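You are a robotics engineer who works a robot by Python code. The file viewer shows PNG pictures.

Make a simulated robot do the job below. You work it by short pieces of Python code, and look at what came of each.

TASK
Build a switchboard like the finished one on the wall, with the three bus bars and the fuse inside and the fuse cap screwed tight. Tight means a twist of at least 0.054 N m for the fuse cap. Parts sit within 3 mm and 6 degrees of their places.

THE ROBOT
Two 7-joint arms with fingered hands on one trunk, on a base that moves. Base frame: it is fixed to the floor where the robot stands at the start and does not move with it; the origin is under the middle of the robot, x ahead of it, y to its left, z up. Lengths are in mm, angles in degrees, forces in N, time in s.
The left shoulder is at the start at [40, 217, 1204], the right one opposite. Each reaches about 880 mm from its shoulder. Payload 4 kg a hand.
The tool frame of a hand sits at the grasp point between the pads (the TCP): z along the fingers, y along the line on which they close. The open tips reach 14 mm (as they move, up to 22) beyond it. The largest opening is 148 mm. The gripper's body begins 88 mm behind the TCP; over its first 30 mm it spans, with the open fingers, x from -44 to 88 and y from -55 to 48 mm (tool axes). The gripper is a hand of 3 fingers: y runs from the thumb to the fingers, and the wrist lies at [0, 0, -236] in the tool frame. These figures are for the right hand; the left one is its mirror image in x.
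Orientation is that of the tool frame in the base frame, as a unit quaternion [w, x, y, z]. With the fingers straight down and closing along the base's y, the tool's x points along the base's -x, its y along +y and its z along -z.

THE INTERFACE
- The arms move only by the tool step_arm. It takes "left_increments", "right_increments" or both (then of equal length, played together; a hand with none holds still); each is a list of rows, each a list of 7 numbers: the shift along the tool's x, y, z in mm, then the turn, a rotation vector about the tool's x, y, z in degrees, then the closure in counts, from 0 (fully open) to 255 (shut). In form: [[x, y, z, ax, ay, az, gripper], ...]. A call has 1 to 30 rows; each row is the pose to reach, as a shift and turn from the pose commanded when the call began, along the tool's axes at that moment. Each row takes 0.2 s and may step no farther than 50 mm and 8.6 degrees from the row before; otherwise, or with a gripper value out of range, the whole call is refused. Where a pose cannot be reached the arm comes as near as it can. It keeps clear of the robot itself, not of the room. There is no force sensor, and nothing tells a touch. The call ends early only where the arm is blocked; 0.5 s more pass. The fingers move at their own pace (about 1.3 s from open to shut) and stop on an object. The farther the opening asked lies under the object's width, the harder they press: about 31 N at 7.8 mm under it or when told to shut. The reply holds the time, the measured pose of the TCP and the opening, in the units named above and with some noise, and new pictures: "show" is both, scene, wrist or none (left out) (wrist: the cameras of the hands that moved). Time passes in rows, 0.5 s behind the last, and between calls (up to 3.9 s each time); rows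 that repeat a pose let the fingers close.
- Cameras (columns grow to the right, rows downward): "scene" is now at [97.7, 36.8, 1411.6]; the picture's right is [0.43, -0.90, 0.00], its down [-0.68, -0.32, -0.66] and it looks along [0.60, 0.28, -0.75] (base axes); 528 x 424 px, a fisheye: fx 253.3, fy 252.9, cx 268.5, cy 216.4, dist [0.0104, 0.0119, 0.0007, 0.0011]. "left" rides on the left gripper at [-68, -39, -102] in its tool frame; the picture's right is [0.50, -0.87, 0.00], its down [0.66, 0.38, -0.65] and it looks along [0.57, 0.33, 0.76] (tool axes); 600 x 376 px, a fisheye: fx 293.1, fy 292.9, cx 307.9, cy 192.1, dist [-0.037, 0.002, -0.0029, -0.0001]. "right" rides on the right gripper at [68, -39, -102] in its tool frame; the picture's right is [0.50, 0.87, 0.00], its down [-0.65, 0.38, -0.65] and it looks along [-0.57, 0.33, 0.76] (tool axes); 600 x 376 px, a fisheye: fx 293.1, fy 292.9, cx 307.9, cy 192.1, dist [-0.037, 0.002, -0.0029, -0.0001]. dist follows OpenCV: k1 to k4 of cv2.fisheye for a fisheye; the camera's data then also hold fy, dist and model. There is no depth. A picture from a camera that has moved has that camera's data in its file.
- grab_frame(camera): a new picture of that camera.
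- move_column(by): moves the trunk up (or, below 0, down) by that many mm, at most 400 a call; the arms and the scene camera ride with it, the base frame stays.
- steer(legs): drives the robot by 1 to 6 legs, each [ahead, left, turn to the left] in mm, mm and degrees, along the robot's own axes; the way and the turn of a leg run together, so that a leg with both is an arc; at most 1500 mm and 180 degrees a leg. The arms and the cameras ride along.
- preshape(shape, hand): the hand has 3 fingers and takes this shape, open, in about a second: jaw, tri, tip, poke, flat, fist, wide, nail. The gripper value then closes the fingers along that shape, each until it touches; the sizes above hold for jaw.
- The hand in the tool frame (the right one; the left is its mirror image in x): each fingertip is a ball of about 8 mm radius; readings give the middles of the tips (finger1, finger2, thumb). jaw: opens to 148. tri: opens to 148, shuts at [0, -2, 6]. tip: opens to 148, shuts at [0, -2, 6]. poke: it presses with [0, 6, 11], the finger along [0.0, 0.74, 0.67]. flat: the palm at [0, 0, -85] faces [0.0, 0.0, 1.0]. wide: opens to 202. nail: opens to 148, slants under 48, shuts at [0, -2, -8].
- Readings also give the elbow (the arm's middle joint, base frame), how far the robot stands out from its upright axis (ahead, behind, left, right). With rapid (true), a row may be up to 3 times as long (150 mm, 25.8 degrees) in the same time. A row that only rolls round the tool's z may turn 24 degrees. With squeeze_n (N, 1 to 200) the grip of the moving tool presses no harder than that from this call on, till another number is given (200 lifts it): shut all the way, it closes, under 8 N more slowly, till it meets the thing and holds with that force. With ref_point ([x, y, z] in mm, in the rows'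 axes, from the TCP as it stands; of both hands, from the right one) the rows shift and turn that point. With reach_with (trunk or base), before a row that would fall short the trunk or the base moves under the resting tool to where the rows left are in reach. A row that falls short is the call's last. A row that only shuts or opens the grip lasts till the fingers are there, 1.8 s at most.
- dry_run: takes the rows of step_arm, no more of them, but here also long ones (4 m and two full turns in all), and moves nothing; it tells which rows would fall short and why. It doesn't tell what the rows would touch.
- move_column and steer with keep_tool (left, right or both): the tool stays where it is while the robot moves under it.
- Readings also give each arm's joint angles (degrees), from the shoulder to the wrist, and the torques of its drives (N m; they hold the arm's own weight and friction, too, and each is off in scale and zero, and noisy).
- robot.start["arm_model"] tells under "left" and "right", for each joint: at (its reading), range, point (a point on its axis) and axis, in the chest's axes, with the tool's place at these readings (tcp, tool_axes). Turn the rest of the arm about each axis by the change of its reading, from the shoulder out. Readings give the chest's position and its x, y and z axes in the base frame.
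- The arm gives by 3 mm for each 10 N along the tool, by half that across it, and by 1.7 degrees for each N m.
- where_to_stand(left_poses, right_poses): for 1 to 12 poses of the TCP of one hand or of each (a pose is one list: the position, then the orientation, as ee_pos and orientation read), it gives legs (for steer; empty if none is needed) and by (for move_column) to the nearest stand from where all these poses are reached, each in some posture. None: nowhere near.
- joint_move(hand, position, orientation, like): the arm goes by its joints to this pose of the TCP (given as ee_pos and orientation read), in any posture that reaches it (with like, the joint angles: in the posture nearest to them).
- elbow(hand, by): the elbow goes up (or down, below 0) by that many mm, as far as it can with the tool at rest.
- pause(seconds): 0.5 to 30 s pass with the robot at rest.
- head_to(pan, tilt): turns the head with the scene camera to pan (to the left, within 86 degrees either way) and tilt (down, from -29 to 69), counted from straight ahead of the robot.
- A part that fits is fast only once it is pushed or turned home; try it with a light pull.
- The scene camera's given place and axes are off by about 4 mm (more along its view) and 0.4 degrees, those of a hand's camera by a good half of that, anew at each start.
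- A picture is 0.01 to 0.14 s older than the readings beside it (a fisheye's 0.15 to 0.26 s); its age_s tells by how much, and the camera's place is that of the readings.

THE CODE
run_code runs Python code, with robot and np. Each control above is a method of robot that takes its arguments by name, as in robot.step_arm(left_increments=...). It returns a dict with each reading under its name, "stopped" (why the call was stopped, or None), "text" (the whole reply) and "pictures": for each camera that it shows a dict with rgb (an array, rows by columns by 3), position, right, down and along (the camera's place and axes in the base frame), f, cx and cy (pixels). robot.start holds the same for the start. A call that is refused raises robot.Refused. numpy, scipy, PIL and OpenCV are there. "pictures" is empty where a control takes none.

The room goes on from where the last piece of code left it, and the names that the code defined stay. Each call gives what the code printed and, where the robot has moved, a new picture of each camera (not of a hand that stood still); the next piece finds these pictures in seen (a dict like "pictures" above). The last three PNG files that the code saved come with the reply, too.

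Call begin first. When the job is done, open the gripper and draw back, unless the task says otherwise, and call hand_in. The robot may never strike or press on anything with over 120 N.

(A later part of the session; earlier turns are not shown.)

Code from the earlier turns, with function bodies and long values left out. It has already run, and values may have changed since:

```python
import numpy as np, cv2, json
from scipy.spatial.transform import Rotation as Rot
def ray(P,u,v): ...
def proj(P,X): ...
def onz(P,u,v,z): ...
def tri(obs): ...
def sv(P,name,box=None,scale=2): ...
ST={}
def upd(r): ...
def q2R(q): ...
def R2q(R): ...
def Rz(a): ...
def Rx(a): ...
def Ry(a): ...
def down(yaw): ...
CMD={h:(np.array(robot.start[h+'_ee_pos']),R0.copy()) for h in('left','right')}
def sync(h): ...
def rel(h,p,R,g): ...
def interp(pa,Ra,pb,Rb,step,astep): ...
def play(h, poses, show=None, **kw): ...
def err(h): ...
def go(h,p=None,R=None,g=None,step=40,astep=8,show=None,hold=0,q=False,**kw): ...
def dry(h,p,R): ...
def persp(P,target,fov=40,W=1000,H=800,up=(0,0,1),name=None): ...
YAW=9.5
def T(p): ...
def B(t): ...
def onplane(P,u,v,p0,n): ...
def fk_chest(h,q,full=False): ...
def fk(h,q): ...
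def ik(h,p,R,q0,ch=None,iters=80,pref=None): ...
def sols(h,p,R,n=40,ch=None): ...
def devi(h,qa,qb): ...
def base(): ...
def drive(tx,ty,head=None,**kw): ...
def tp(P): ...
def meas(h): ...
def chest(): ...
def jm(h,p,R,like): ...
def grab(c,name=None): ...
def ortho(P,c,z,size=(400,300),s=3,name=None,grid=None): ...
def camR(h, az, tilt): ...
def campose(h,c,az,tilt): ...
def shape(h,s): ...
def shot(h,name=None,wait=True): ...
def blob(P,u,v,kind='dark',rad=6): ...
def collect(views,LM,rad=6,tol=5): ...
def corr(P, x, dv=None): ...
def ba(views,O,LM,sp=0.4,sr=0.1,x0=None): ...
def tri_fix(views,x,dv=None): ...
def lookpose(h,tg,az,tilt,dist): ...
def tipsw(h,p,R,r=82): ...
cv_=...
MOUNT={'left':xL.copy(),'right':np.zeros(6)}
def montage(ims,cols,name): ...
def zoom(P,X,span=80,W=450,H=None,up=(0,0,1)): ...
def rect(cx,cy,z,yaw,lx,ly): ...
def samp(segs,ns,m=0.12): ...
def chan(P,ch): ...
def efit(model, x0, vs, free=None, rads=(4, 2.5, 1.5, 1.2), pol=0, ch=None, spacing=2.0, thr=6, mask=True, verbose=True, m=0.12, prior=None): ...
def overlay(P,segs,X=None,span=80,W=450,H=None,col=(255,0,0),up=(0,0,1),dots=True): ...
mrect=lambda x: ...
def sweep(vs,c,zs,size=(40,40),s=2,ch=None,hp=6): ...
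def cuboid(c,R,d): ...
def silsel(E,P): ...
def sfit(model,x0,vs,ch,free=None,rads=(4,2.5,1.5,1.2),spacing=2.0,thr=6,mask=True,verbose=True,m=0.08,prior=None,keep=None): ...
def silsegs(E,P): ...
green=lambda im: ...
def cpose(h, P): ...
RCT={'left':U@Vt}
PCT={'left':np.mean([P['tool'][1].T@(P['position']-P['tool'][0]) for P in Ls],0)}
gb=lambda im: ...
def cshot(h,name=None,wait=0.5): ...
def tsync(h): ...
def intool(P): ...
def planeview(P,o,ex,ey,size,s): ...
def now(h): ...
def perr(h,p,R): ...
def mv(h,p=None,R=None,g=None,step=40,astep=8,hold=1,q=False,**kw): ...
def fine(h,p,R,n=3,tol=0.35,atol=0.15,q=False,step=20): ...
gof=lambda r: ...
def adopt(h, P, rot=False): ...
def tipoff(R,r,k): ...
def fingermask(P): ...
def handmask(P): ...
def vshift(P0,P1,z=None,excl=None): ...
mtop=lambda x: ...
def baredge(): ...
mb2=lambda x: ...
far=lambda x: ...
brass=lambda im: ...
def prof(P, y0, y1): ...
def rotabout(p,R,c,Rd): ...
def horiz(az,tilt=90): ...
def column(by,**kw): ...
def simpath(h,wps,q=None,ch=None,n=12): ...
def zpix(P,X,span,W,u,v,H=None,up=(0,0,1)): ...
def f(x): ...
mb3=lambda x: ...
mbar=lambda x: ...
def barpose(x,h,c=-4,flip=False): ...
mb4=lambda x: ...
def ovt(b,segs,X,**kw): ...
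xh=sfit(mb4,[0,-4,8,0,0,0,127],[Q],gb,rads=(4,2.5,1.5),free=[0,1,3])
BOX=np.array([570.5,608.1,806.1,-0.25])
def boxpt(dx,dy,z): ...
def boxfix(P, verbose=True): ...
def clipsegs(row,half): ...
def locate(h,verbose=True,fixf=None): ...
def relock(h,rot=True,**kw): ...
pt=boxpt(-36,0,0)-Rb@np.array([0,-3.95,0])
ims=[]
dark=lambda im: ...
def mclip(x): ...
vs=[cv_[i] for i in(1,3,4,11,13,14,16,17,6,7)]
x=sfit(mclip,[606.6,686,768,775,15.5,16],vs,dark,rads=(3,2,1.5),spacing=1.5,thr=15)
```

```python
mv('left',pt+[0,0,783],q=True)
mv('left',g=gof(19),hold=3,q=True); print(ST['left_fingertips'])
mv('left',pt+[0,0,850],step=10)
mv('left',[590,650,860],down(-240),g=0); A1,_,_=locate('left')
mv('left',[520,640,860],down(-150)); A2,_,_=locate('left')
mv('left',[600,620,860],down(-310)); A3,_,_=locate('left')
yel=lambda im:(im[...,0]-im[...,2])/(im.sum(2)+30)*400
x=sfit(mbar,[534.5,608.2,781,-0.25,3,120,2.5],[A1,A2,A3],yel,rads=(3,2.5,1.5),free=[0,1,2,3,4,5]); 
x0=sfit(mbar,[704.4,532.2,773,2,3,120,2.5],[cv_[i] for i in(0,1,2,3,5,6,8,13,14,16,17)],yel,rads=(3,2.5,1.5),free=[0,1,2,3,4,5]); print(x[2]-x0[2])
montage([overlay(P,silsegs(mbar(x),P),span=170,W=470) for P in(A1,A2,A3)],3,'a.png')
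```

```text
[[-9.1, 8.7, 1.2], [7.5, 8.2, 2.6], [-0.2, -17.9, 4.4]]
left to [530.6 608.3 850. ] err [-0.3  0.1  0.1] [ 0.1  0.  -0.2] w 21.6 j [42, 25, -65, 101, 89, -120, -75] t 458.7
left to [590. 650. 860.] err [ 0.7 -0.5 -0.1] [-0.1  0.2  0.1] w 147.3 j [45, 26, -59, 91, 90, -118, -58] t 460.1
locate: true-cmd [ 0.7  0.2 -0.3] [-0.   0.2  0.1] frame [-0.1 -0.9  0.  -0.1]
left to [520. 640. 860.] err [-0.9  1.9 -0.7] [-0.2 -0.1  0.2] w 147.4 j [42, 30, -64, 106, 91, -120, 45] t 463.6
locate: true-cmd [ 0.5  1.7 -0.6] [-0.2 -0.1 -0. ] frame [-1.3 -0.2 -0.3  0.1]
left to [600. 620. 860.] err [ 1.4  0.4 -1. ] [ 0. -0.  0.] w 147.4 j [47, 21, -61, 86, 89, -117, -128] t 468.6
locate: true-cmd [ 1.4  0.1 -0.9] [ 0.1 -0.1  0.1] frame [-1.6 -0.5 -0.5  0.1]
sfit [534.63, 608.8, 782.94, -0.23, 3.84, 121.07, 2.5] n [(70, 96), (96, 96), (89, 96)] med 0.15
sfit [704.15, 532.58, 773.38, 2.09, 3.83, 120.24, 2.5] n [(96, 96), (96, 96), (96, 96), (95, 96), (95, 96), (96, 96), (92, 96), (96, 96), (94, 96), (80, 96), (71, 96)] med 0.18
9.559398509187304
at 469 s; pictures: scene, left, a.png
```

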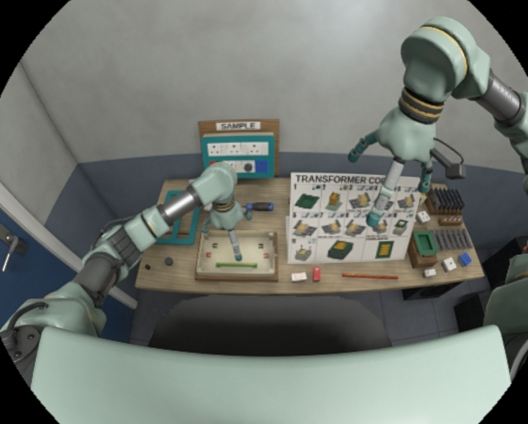

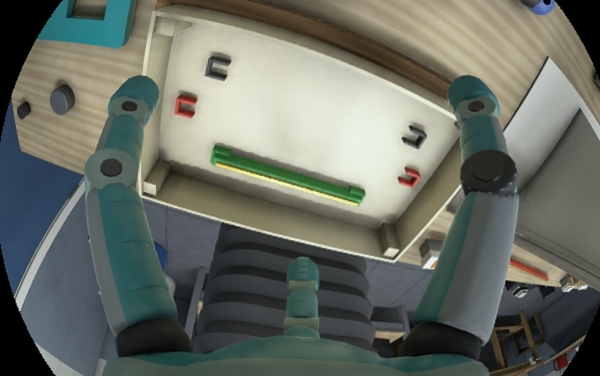

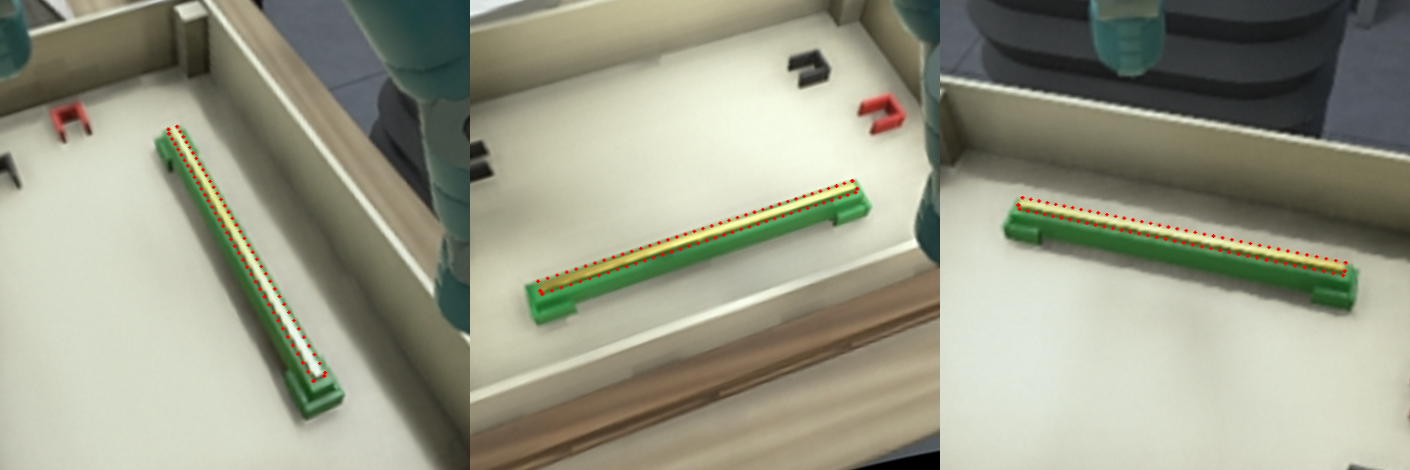

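```python
Rb=down(-270+BOX[3]); pp=boxpt(-36,0,0)-Rb@np.array([0,3.2,0])
mv('left',pp+[0,0,830],Rb,g=255,squeeze_n=200); relock('left'); print(ST['left_fingertips'])
for z in(803,799,796,793,790,788):
    mv('left',pp+[0,0,z],Rb,step=3 if z<802 else 10,q=True); b,p,R=locate('left',verbose=False); print(z,p,ST['left_fingertips'])
mv('left',pp+[0,0,850],step=15)
mv('left',[590,650,860],down(-240),g=0); A1,_,_=locate('left')
mv('left',[520,640,860],down(-150)); A2,_,_=locate('left')
x=sfit(mbar,x,[A1,A2],yel,rads=(3,2.5,1.5),free=[0,1,2,3]);
```

```text
left to [537.7 608.2 830. ] err [-0.9 -0.4 -1. ] [-0.2 -0.1 -0.2] w 109.3 j [40, 23, -63, 97, 84, -118, -80] t 470.8
locate: true-cmd [0.4 0.6 0.1] [-0.3 -0.1 -0.2] frame [-1.2 -1.2 -0.8 -0.1]
[[-43.6, 25.3, 6.5], [46.5, 26.7, 5.6], [-0.3, -55.7, 6.1]]
803 [537.4 608.5 802.9] [[-16.7, 9.3, 6.0], [17.3, 9.5, 5.3], [0.1, -24.2, 6.5]]
799 [537.9 608.2 800.7] [[-4.5, 2.9, 5.7], [4.5, 3.5, 5.8], [-0.2, -6.4, 4.7]]
796 [538.  608.2 800.6] [[-4.5, 2.9, 5.7], [4.5, 3.5, 5.8], [-0.2, -6.4, 4.7]]
  off course [-0.9 -0.5  7.9] [-0.1 -0.1  0.1]
793 [538.1 608.  800.4] [[-4.5, 2.9, 5.7], [4.5, 3.5, 5.8], [-0.2, -6.4, 4.7]]
  off course [ 0.4 -1.2 10.7] [-0.2  0.  -0.1]
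790 [538.8 605.8 799.7] [[-4.5, 2.9, 5.7], [4.4, 3.7, 6.5], [-0.1, -4.6, 5.3]]
STOPPED stopped in row 5 (left hand): the arm was blocked; the commanded pose is now the measured one
788 [543.4 606.1 799.4] [[-7.9, 3.7, 5.9], [6.0, 4.2, 4.8], [0.4, -9.1, 6.1]]
left to [537.7 608.2 850. ] err [-1.7 -0.8 -2.6] [-0.1 -0.5  0.2] w 0.0 j [41, 24, -64, 100, 88, -121, -77] t 482.4
left to [590. 650. 860.] err [-3.8  1.4 -2.8] [-0.1 -0.4  0.2] w 146.8 j [44, 26, -58, 92, 89, -118, -58] t 483.9
locate: true-cmd [-2.1  3.  -2.4] [-0.1 -0.4  0.2] frame [-1.5 -1.9 -0.6 -0.1]
left to [520. 640. 860.] err [-2.2  2.4 -3.3] [ 0.1 -0.4  0.2] w 147.6 j [40, 30, -62, 107, 90, -122, 45] t 487.2
locate: true-cmd [-1.4  2.8 -4.2] [ 0.2 -0.5  0.1] frame [-0.8  0.5  0.4 -0.1]
sfit [534.61, 608.9, 782.91, -0.26, 3.84, 121.07, 2.5] n [(71, 96), (96, 96)] med 0.15
at 488 s; pictures: scene, left
```

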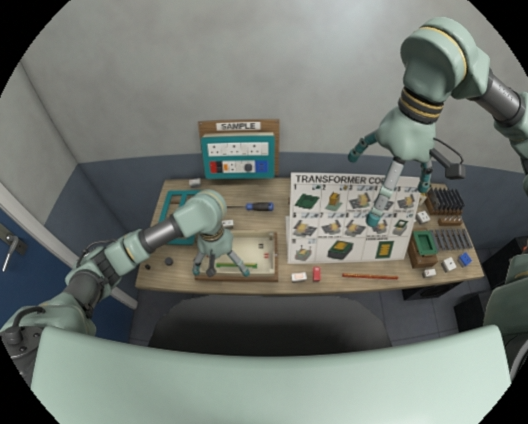

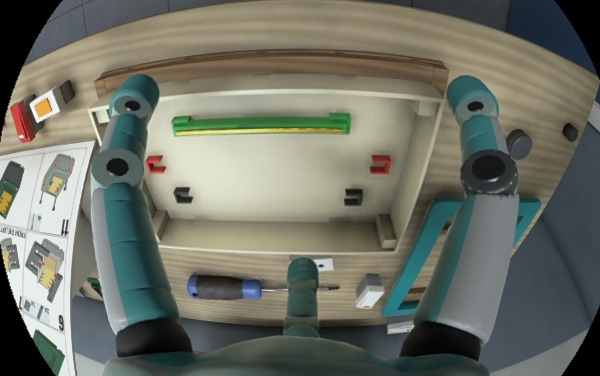

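```python
class Off(Exception): pass
def mv(h,p=None,R=None,g=None,step=40,astep=8,hold=1,q=False,lim=7,**kw):
    r=go(h,p,R,g,step,astep,hold=hold,q=True,**kw)
    if r['stopped']: tsync(h); raise Off('stopped')
    e,a=perr(h,*CMD[h])
    if not q: print(h,'to',CMD[h][0],'err',e,a,'w',ST[h+'_grip_width'],'j',np.round(ST[h+'_joint angles']).astype(int).tolist(),'t',ST['time'])
    if np.linalg.norm(e)>lim or np.linalg.norm(a)>1.8: raise Off('off course %s %s'%(e,a))
    return r
def grip(h,g,n=12,**kw):
    # close or open at rest and wait until the fingers stand still
    mv(h,g=g,q=True,hold=1,**kw); last=None
    for i in range(n):
        t=np.array(ST[h+'_fingertips'])
        if last is not None and np.abs(t-last).max()<0.3: break
        last=t; go(h,q=True,hold=1)
    return t
Mx=np.diag([-1.,1,1]); RCT['right']=Mx@RCT['left']@np.diag([-1.,1,1]); PCT['right']=Mx@PCT['left']
tsync('left'); tsync('right'); print(CMD['right'][0],meas('right')[0])
def drive(tx,ty,head=None,**kw):
    x,y,a=ST['robot x, y, heading']; legs=[]
    d=B([tx,ty,0])-np.array([x,y,0])
    if head is not None and abs(head+YAW-a)>0.7: legs.append([0,0,float(head+YAW-a)]); a=head+YAW
    d=Rz(a).T@d
    legs.append([float(d[0]),float(d[1]),0])
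    r=upd(robot.steer(legs=legs,**kw)); tsync('left');tsync('right')
    print('base',np.round(base(),1),r['stopped'],'t',r['time']); return r
def column(by,**kw):
    r=upd(robot.move_column(by=float(by),**kw)); tsync('left'); tsync('right'); print('column',r['stopped'],r['trunk travel left (down, up)'],chest()[0]); return r
mv('left',[520,660,980],down(-180))
mv('left',[460,760,1100],down(-180))
drive(100,60)
r=robot.head_to(pan=-20,tilt=55); upd(r); sv(r['pictures']['scene'],'a.png',scale=2.5)
print(CMD['right'][0],ST['stands out'])
```

```text
[ 480.6  305.2 1214.8] [ 478.9  305.8 1215.9]
left to [520. 660. 980.] err [-0.4  0.4 -0.7] [-0.4  0.  -0. ] w 147.6 j [56, 36, -65, 118, 116, -133, 33] t 488.9
left to [ 460.  760. 1100.] err [2.5 0.7 0.9] [-0.4  0.1  0.2] w 147.6 j [72, 57, -62, 134, 141, -133, 35] t 490.7
base [105.9  52.3   9.2] None t 493.8
[ 479.6 -146.3 1216.2] [462.0, 276.0, 580.0, 530.0]
at 495 s; pictures: scene, right, left, a.png
```

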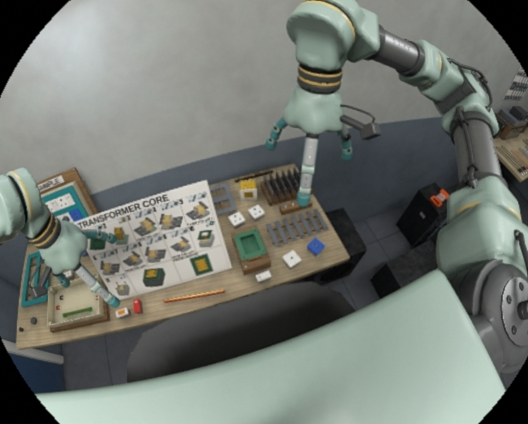

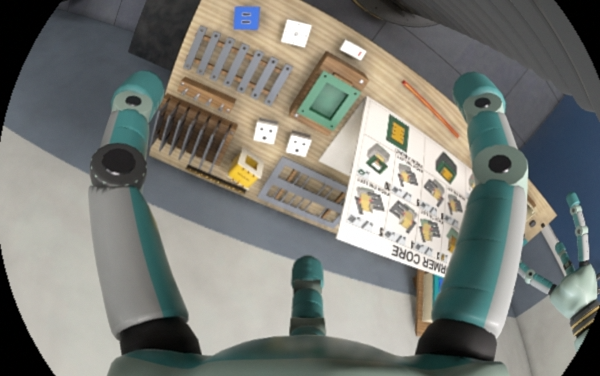

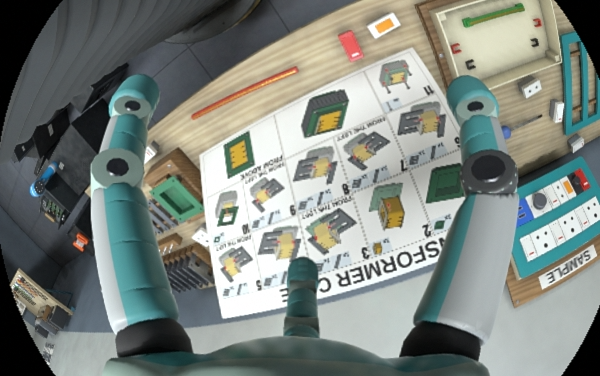

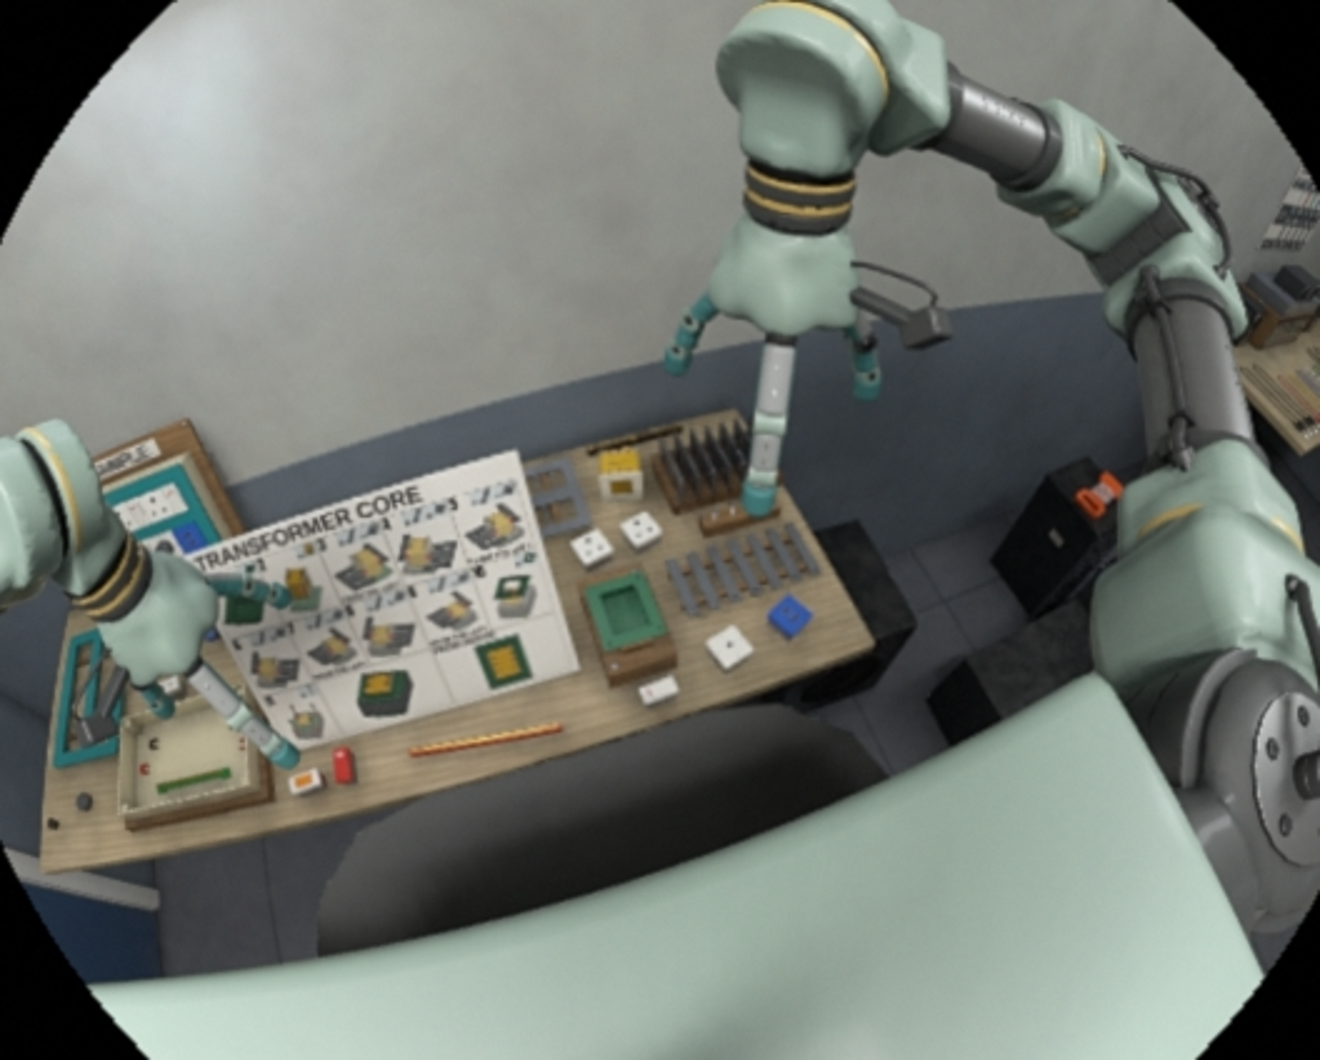

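```python
column(-80)
vr=[]
plan=[([580,-160,960],down(0)),([560,-160,900],down(-35)),([600,-150,920],down(50)),([620,-130,920],down(110)),([640,-130,930],down(170)),([640,-130,930],down(230)),([660,-130,930],down(280))]
for i,(p,R) in enumerate(plan):
    if i: mv('right',p,Rz(0)@R if True else R,q=False)
    else: mv('right',p,R)
    vr.append(shot('right','cR%d'%i))
montage([P['rgb'] for P in vr],2,'a.png')
```

```text
column None [-408.0, 98.0] [ 105.9   51.9 1239.7]
right to [ 580. -160.  960.] err [-0.1  2.  -1.3] [-0.3  0.1  0.1] w 147.9 j [80, 43, -84, 107, -134, 112, 117] t 498.9
right to [ 560. -160.  900.] err [ 1.5  1.8 -1.3] [ 0.1  0.2 -0.1] w 147.9 j [68, 43, -78, 108, -143, 112, 152] t 500.9
right to [ 600. -150.  920.] err [ 2.2  2.4 -0.4] [0.1 0.1 0.2] w 147.9 j [82, 39, -93, 100, -129, 100, 70] t 504.0
right to [ 620. -130.  920.] err [ 0.6  2.7 -0.9] [-0.1 -0.1  0.2] w 147.9 j [87, 35, -101, 95, -121, 93, 13] t 506.6
right to [ 640. -130.  930.] err [ 2.2  1.3 -1.8] [-0.   0.2 -0. ] w 147.9 j [93, 32, -108, 89, -113, 87, -49] t 509.5
right to [ 640. -130.  930.] err [ 1.3  1.1 -1.2] [-0.3 -0.1  0.1] w 147.9 j [96, 31, -114, 89, -108, 82, -107] t 512.4
right to [ 660. -130.  930.] err [ 1.5  0.6 -1.1] [-0.1  0.3  0.1] w 147.9 j [97, 28, -117, 84, -103, 80, -161] t 515.0
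at 516 s; pictures: scene, right, left, a.png
```

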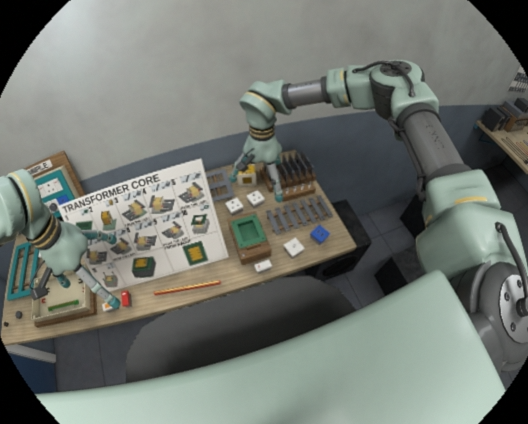

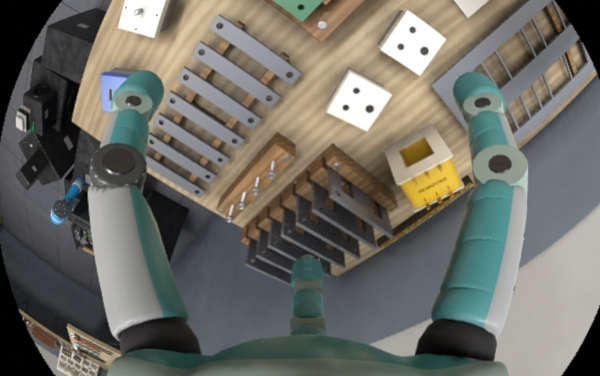

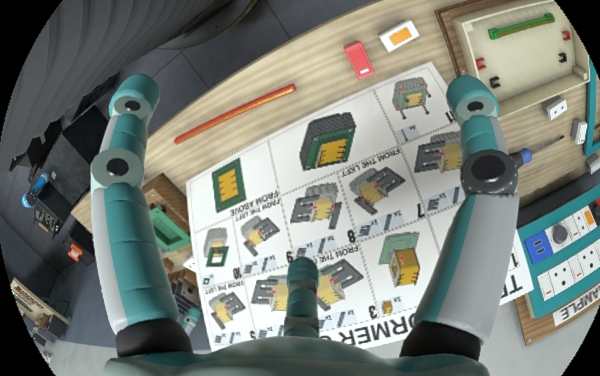

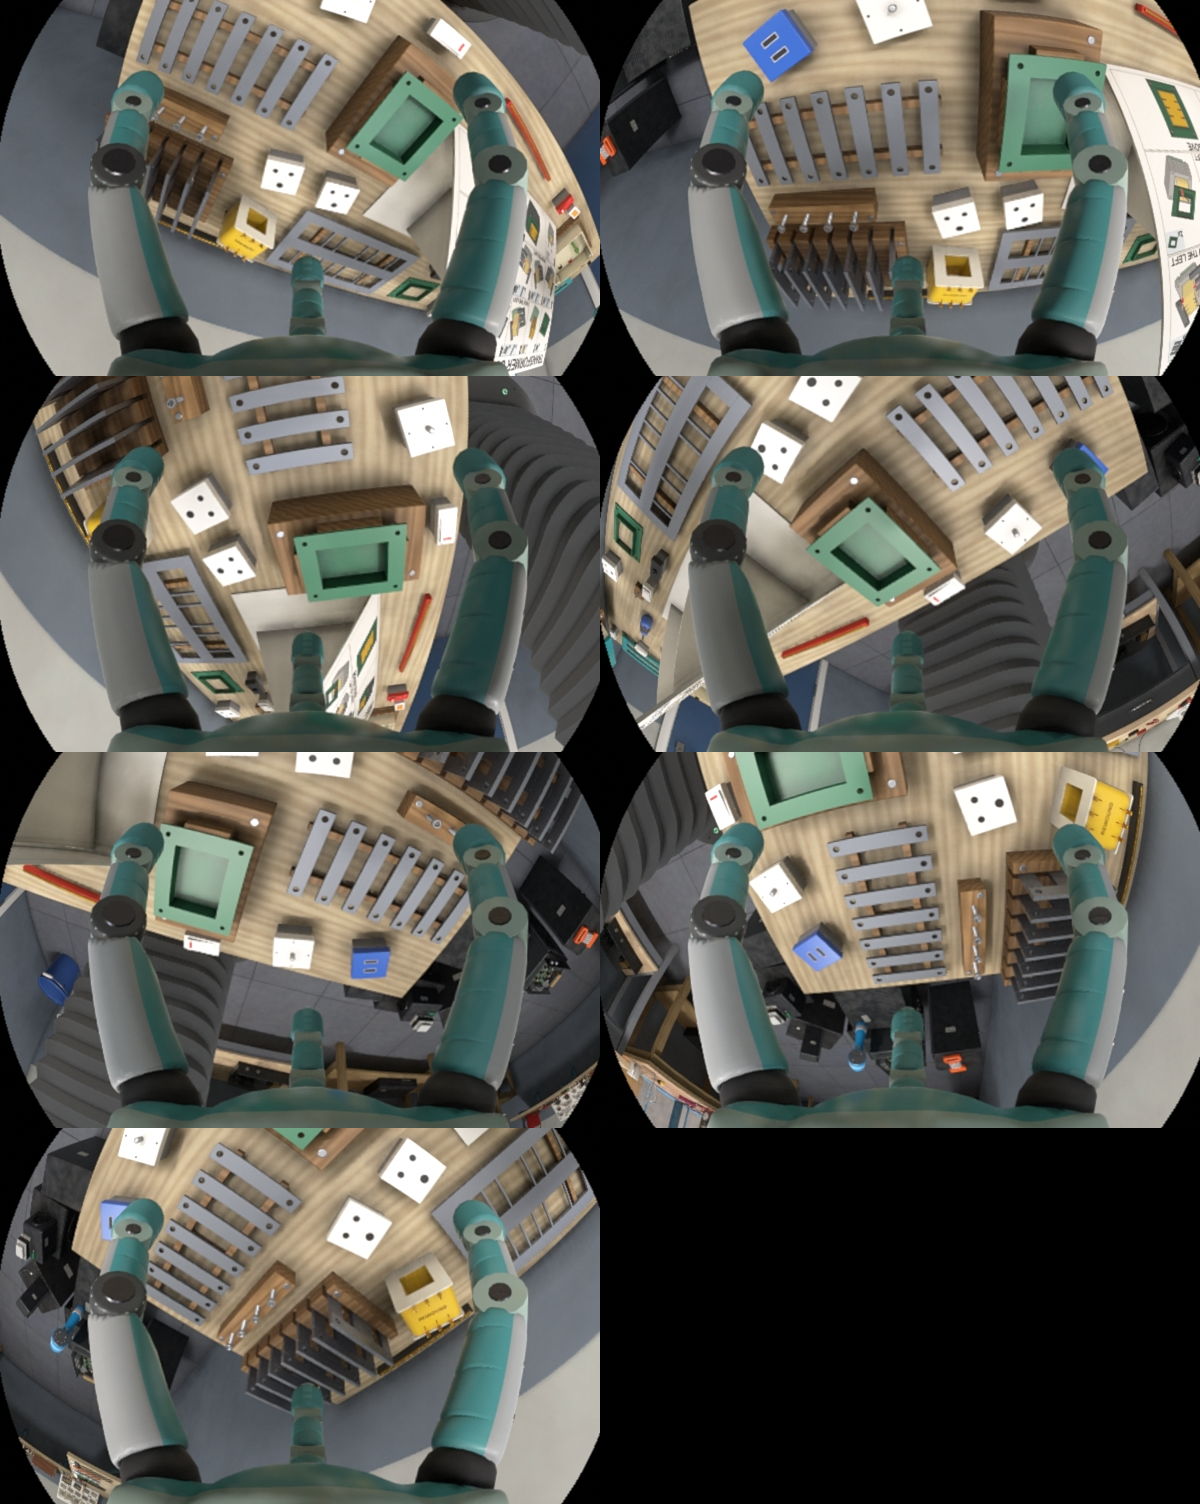

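```python
plan=[([640,-140,930],camR('right',300,22)),([620,-120,920],camR('right',300,-20)),([660,-170,930],camR('right',230,22)),([720,-150,950],down(200)),([740,-150,960],down(130)),([740,-130,940],down(60)),([640,-150,930],camR('right',60,22)),([620,-170,920],camR('right',40,-20))]
for i,(p,R) in enumerate(plan):
    t=dry('right',p,R)
    if 'every row' not in t: print(i,t[:150]); continue
    mv('right',p,R); vr.append(shot('right','cR%d'%(7+i)))
montage([P['rgb'] for P in vr[7:]],2,'a.png')
LR={}
for n,a,b in[('s1a',(0,279,173),(6,346,107)),('s1b',(0,283,186),(6,369,109)),('s2a',(0,335,193),(6,402,45))]:
    print(tri([(vr[a[0]],*a[1:]),(vr[b[0]],*b[1:])]))
ortho(vr[6],(700,-100),789.7,(200,120),6,'b.png',grid=20);
```

```text
0 right hand would fall short: row 1 (row 1: joint 7 at its end (1 is at the shoulder); short by 3.0 mm and 3.0 degrees; another posture of the arm reac
right to [ 620. -120.  920.] err [2.3 1.2 0.2] [-0.2 -0.4 -0. ] w 147.9 j [101, 20, -126, 101, -124, 86, -123] t 516.8
right to [ 660. -170.  930.] err [ 0.1  1.  -0.8] [ 0.   0.2 -0. ] w 147.9 j [85, 49, -99, 97, -112, 65, -79] t 520.5
right to [ 720. -150.  950.] err [ 1.7 -0.7 -0.3] [-0.   0.1 -0.2] w 147.9 j [94, 24, -109, 64, -106, 90, -99] t 522.3
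right to [ 740. -150.  960.] err [ 1.   1.6 -0.4] [-0.3  0.1 -0. ] w 147.9 j [92, 22, -106, 56, -109, 95, -35] t 525.8
right to [ 740. -130.  940.] err [ 2.   1.6 -0.6] [-0.2  0.1 -0. ] w 147.9 j [88, 19, -101, 54, -114, 96, 35] t 528.5
right to [ 640. -150.  930.] err [ 2.  -0.3  0.3] [-0.1 -0.3 -0. ] w 147.9 j [92, 20, -111, 73, -123, 113, 75] t 530.6
right to [ 620. -170.  920.] err [0.  0.3 0.2] [-0.   0.  -0.1] w 147.9 j [72, 52, -82, 109, -132, 80, 115] t 532.9
(array([ 701.8, -126.7,  795.7]), [[-1.1, 0.8], [-0.5, -1.6]])
(array([ 717.8, -114. ,  795.1]), [[-1.5, 1.2], [-0.7, -2.4]])
(array([698.4, -52.3, 790. ]), [[-0.9, 0.5], [-0.4, -1.5]])
at 533 s; pictures: scene, right, a.png, b.png
```

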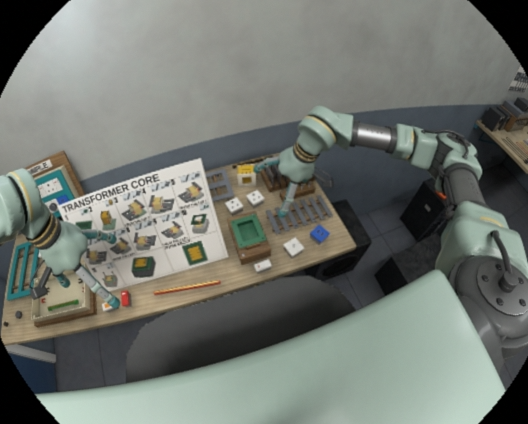

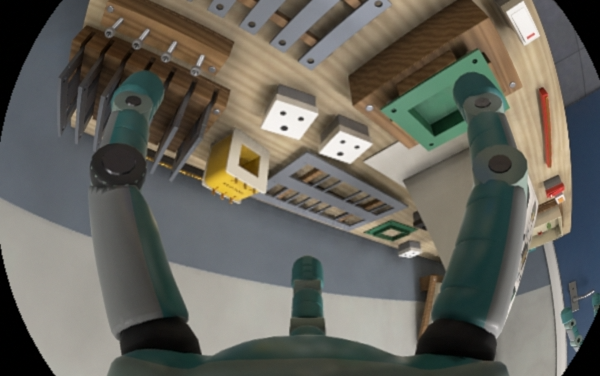

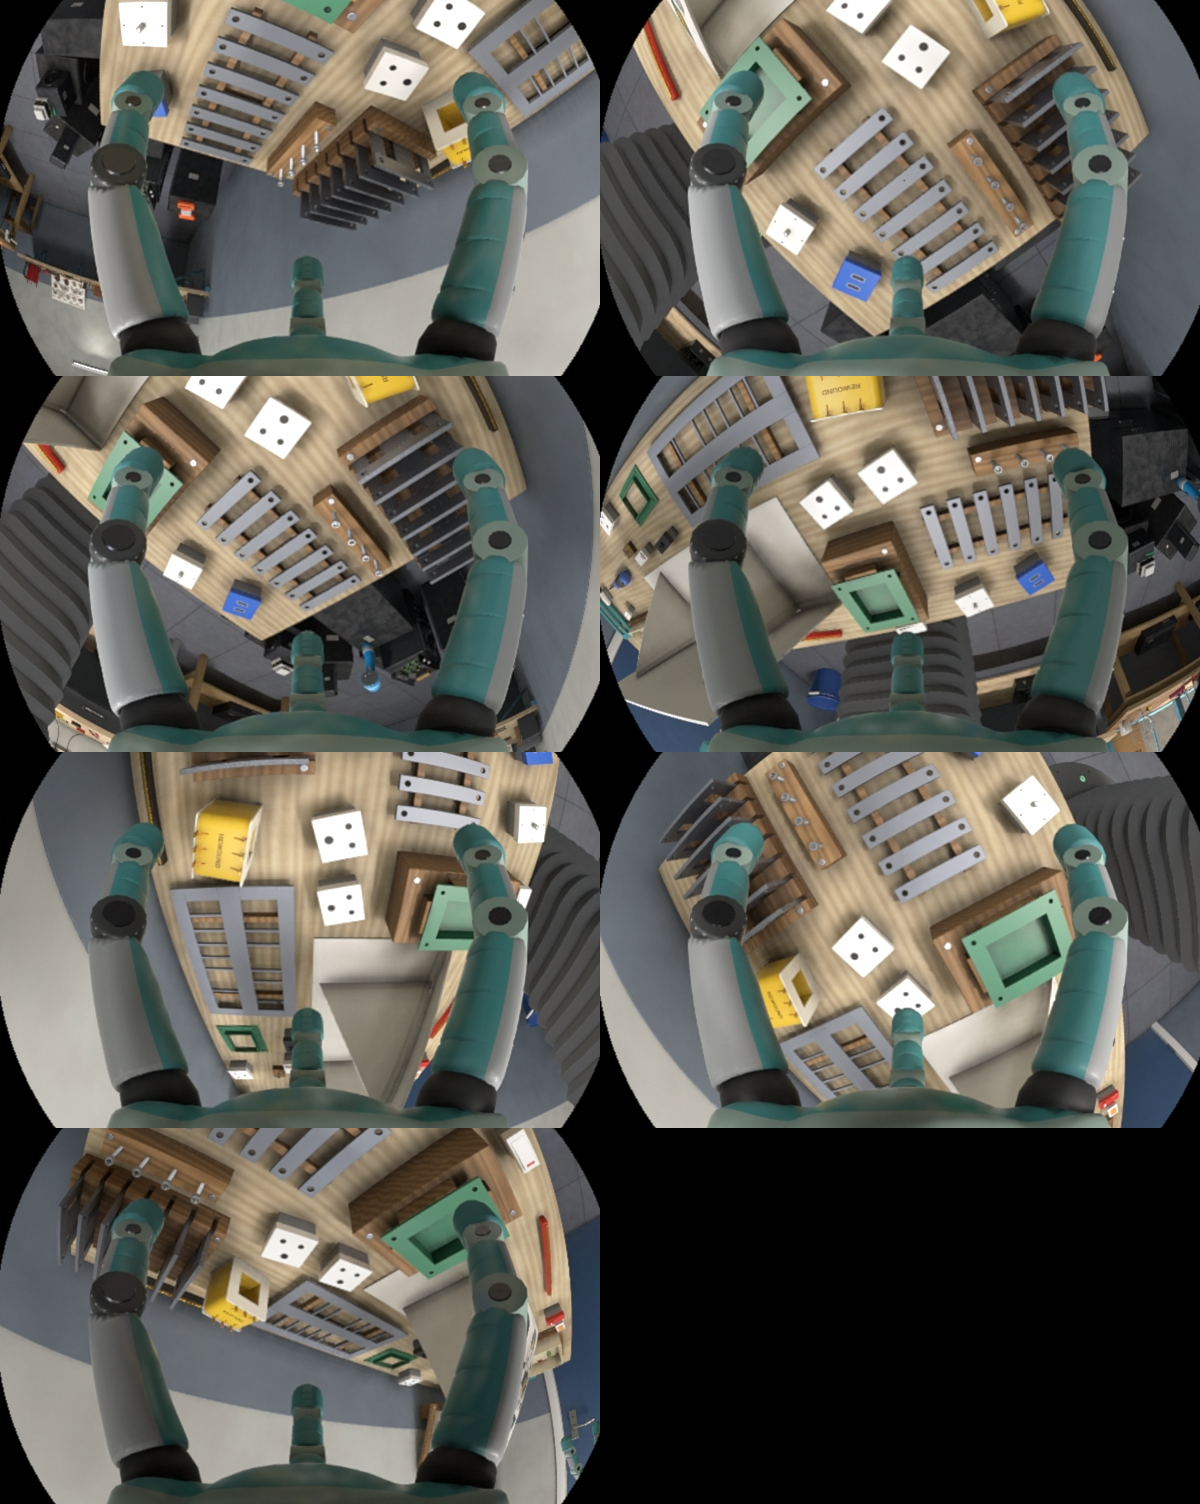

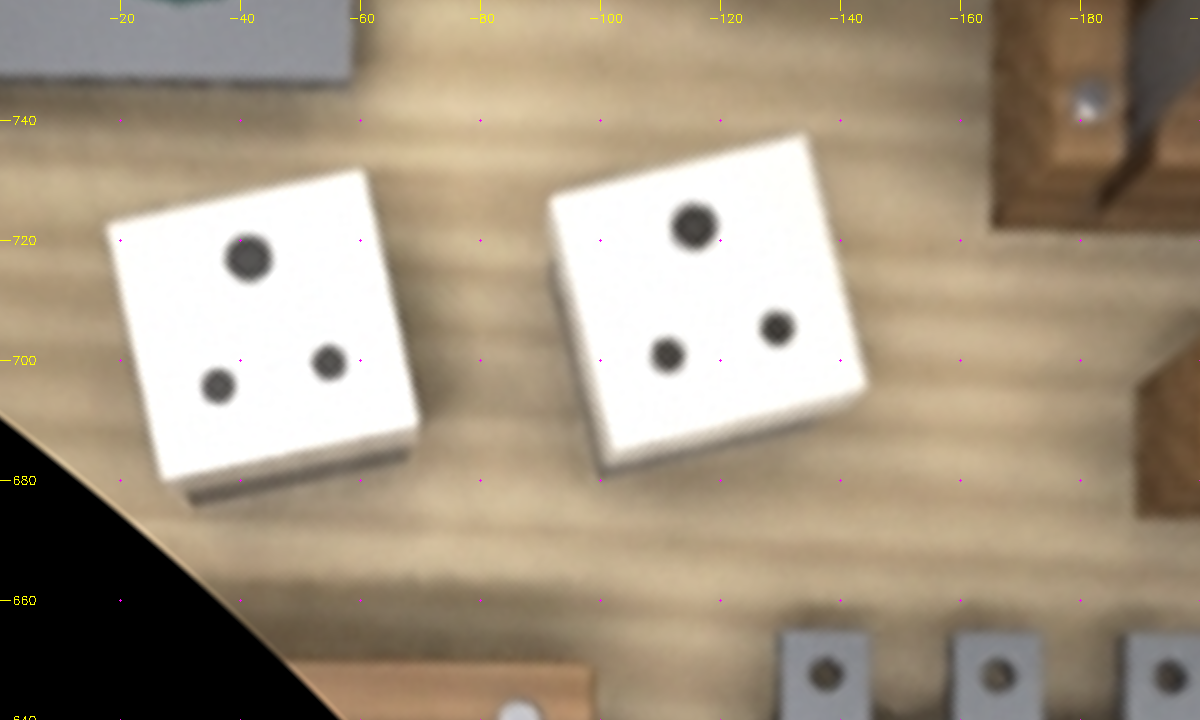

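```python
LR={}
for n,(x,y) in {'s1a':(722.3,-115.5),'s1b':(701,-111.3),'s1c':(705.5,-129.5),'s2a':(717,-41.3),'s2b':(695.7,-36.3),'s2c':(699.7,-54.8)}.items(): LR[n]=(np.array([x,y,789.7]),'dark')
xR=np.zeros(6); cr=tri_fix(vr,xR)
def collect2(views,LM,tol,rad=7):
    O=[]
    for i,P in enumerate(views):
        for n,(X,k) in LM.items():
            uv=proj(P,X); b=blob(P,*uv,kind=k,rad=rad)
            if b and np.hypot(*(b-uv))<tol and np.hypot(uv[0]-308,uv[1]-192)<270 and not handmask(P)[int(b[1]),int(b[0])]: O.append((i,n,b))
    return O
for tol in(5,3.5,2):
    O=collect2(cr,LR,tol); xR,dvr=ba(vr,O,LR,x0=xR,sp=0.55,sr=0.08); cr=tri_fix(vr,xR,dvr)
# more landmarks: holes of the strips and of the green frame
P=cr[1]
for n,(u,v) in {'g1':(409,164),'g2':(419,65),'t1':(329,87),'t2':(291,89),'t3':(255,93),'t4':(221,99),'t5':(333,166),'t6':(301,168),'t7':(269,170),'t8':(239,172)}.items():
    b=blob(P,u,v,rad=4)
    if b is None: print('miss',n); continue
    best=max([(len(collect2(cr,{n:(onz(P,*b,z),'dark')},1.5,rad=4)),z) for z in (np.arange(790,860,2.) if n[0]=='g' else np.arange(764,790,1.5))]); print(n,best)
    if best[0]>=4: LR[n]=(onz(P,*b,best[1]),'dark')
O=collect2(cr,{k:v for k,v in LR.items() if k[0]=='s'},2)+collect2(cr,{k:v for k,v in LR.items() if k[0]!='s'},2,rad=4)
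xR,dvr=ba(vr,O,LR,x0=xR,sp=0.55,sr=0.08); cr=tri_fix(vr,xR,dvr)
print(dvr.std(0).round(2).tolist())
for n in LR: print(n,LR[n][0],sum(m==n for i,m,b in O))
print(np.mean([P['tool'][1].T@(P['position']-P['tool'][0]) for P in vr],0), np.mean([np.degrees(Rot.from_matrix(cpose('right',P)[1].T@P['tool'][1]).as_rotvec()) for P in vr],0).round(2).tolist())
```

```text
mount [0.04, 1.3, -3.46, -0.18, 0.06, -0.14] sd [0.74, 0.95, 1.09, 0.14, 0.17, 0.16] rms px 0.05 nobs 68
mount [-0.05, 1.28, -3.72, -0.18, 0.08, -0.16] sd [0.76, 0.95, 1.1, 0.14, 0.17, 0.16] rms px 0.05 nobs 67
mount [0.04, 1.3, -3.46, -0.18, 0.06, -0.14] sd [0.74, 0.95, 1.09, 0.14, 0.17, 0.16] rms px 0.05 nobs 68
g1 (13, np.float64(824.0))
g2 (9, np.float64(824.0))
t1 (12, np.float64(776.0))
t2 (13, np.float64(776.0))
t3 (13, np.float64(776.0))
t4 (11, np.float64(776.0))
t5 (14, np.float64(774.5))
t6 (14, np.float64(776.0))
t7 (12, np.float64(776.0))
t8 (11, np.float64(776.0))
mount [-0.3, 1.49, -3.2, -0.13, 0.14, -0.17] sd [0.42, 0.69, 0.99, 0.06, 0.11, 0.12] rms px 0.11 nobs 189
[0.39, 0.31, 0.41, 0.03, 0.05, 0.02]
s1a [ 722.9 -115.1  790.6] 12
s1b [ 701.1 -110.7  790.7] 13
s1c [ 705.7 -129.2  790.7] 12
s2a [717.2 -39.9 790.6] 9
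s2b [695.5 -35.  790.7] 9
s2c [699.6 -53.6 790.6] 12
g1 [615.3 -82.7 823.7] 13
g2 [535.2 -82.  823.6] 9
t1 [ 569.6 -141.9  775.4] 12
t2 [ 569.5 -172.9  775.6] 13
t3 [ 569.4 -203.9  775.8] 13
t4 [ 569.3 -235.1  775.6] 11
t5 [ 649.9 -142.1  775. ] 14
t6 [ 649.8 -173.2  774.9] 14
t7 [ 649.7 -204.2  774.9] 12
t8 [ 649.6 -235.2  775. ] 11
[  68.2  -39.1 -101.8] [0.01, 0.02, -0.02]
at 533 s; pictures: none, as the robot has not moved
```

```python
MOUNT['right']=xR.copy()
mv('right',[700,-150,960],down(60))
mv('right',[790,-170,950],down(60),g=gof(50)); B1=cshot('right','b1')
mv('right',[790,-90,950],down(45)); B2=cshot('right','b2')
mv('right',[780,-200,950],down(-10)); B3=cshot('right','b3')
montage([ortho(P,(830,-140),773,(400,200),3,grid=20) for P in(B1,B3)],1,'a.png')
sv(B2,'b.png',scale=2.4)
```

```text
right to [ 700. -150.  960.] err [-0.6  1.8 -0.9] [-0.1  0.2 -0.2] w 147.9 j [90, 29, -99, 72, -117, 98, 43] t 535.4
right to [ 790. -170.  950.] err [-0.   2.5 -2.2] [ 0.2  0.1 -0.1] w 83.6 j [86, 4, -101, 10, -110, 101, 4] t 537.0
right to [790. -90. 950.] err [ -2.4 -15.5  -1.1] [ 0.1 -0.   3.9] w 84.5 j [87, 0, -102, 11, -111, 101, 21] t 538.8
Traceback (most recent call last):
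  File "code85", line 5, in <module>
    mv('right',[790,-90,950],down(45)); B2=cshot('right','b2')
    ~~^^^^^^^^^^^^^^^^^^^^^^^^^^^^^^^^
  File "code81", line 8, in mv
    if np.linalg.norm(e)>lim or np.linalg.norm(a)>1.8: raise Off('off course %s %s'%(e,a))
                                                       ^^^^^^^^^^^^^^^^^^^^^^^^^^^^^^^^^^^
Off: off course [ -2.4 -15.5  -1.1] [ 0.1 -0.   3.9]
at 539 s; pictures: scene, right
```

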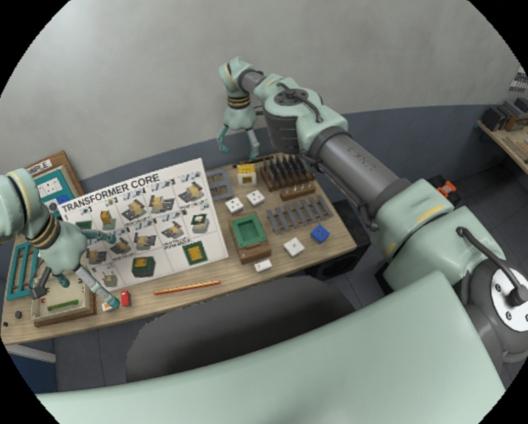

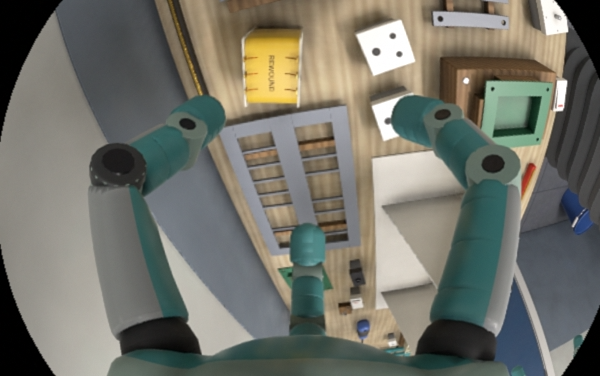

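```python
tsync('right'); B2=cshot('right','b2')
mv('right',[740,-200,950],down(0),g=0); B3=cshot('right','b3')
montage([ortho(P,(840,-140),773,(400,190),3.2,grid=20) for P in(B1,B3)],1,'a.png')
mv('left',[480,330,950],down(-290)); A1=cshot('left')
mv('left',[420,400,900],down(-250)); A2=cshot('left')
montage([ortho(P,(330,100),750,(700,400),1.8,grid=50) for P in(A1,A2)],1,'b.png')
```

```text
right to [ 740. -200.  950.] err [-2.8 -2.6  2.1] [-0.1  0.  -0.3] w 146.3 j [90, 28, -100, 58, -115, 98, 90] t 541.4
left to [480. 330. 950.] err [ 1.  -1.4 -1.5] [0.1 0.2 0.2] w 147.6 j [49, 54, -47, 128, 130, -141, -82] t 545.6
left to [420. 400. 900.] err [ 1.3 -1.3 -0.7] [ 0.  -0.  -0.4] w 147.6 j [25, 70, -36, 134, 109, -118, -67] t 547.8
at 548 s; pictures: scene, right, left, a.png, b.png
```

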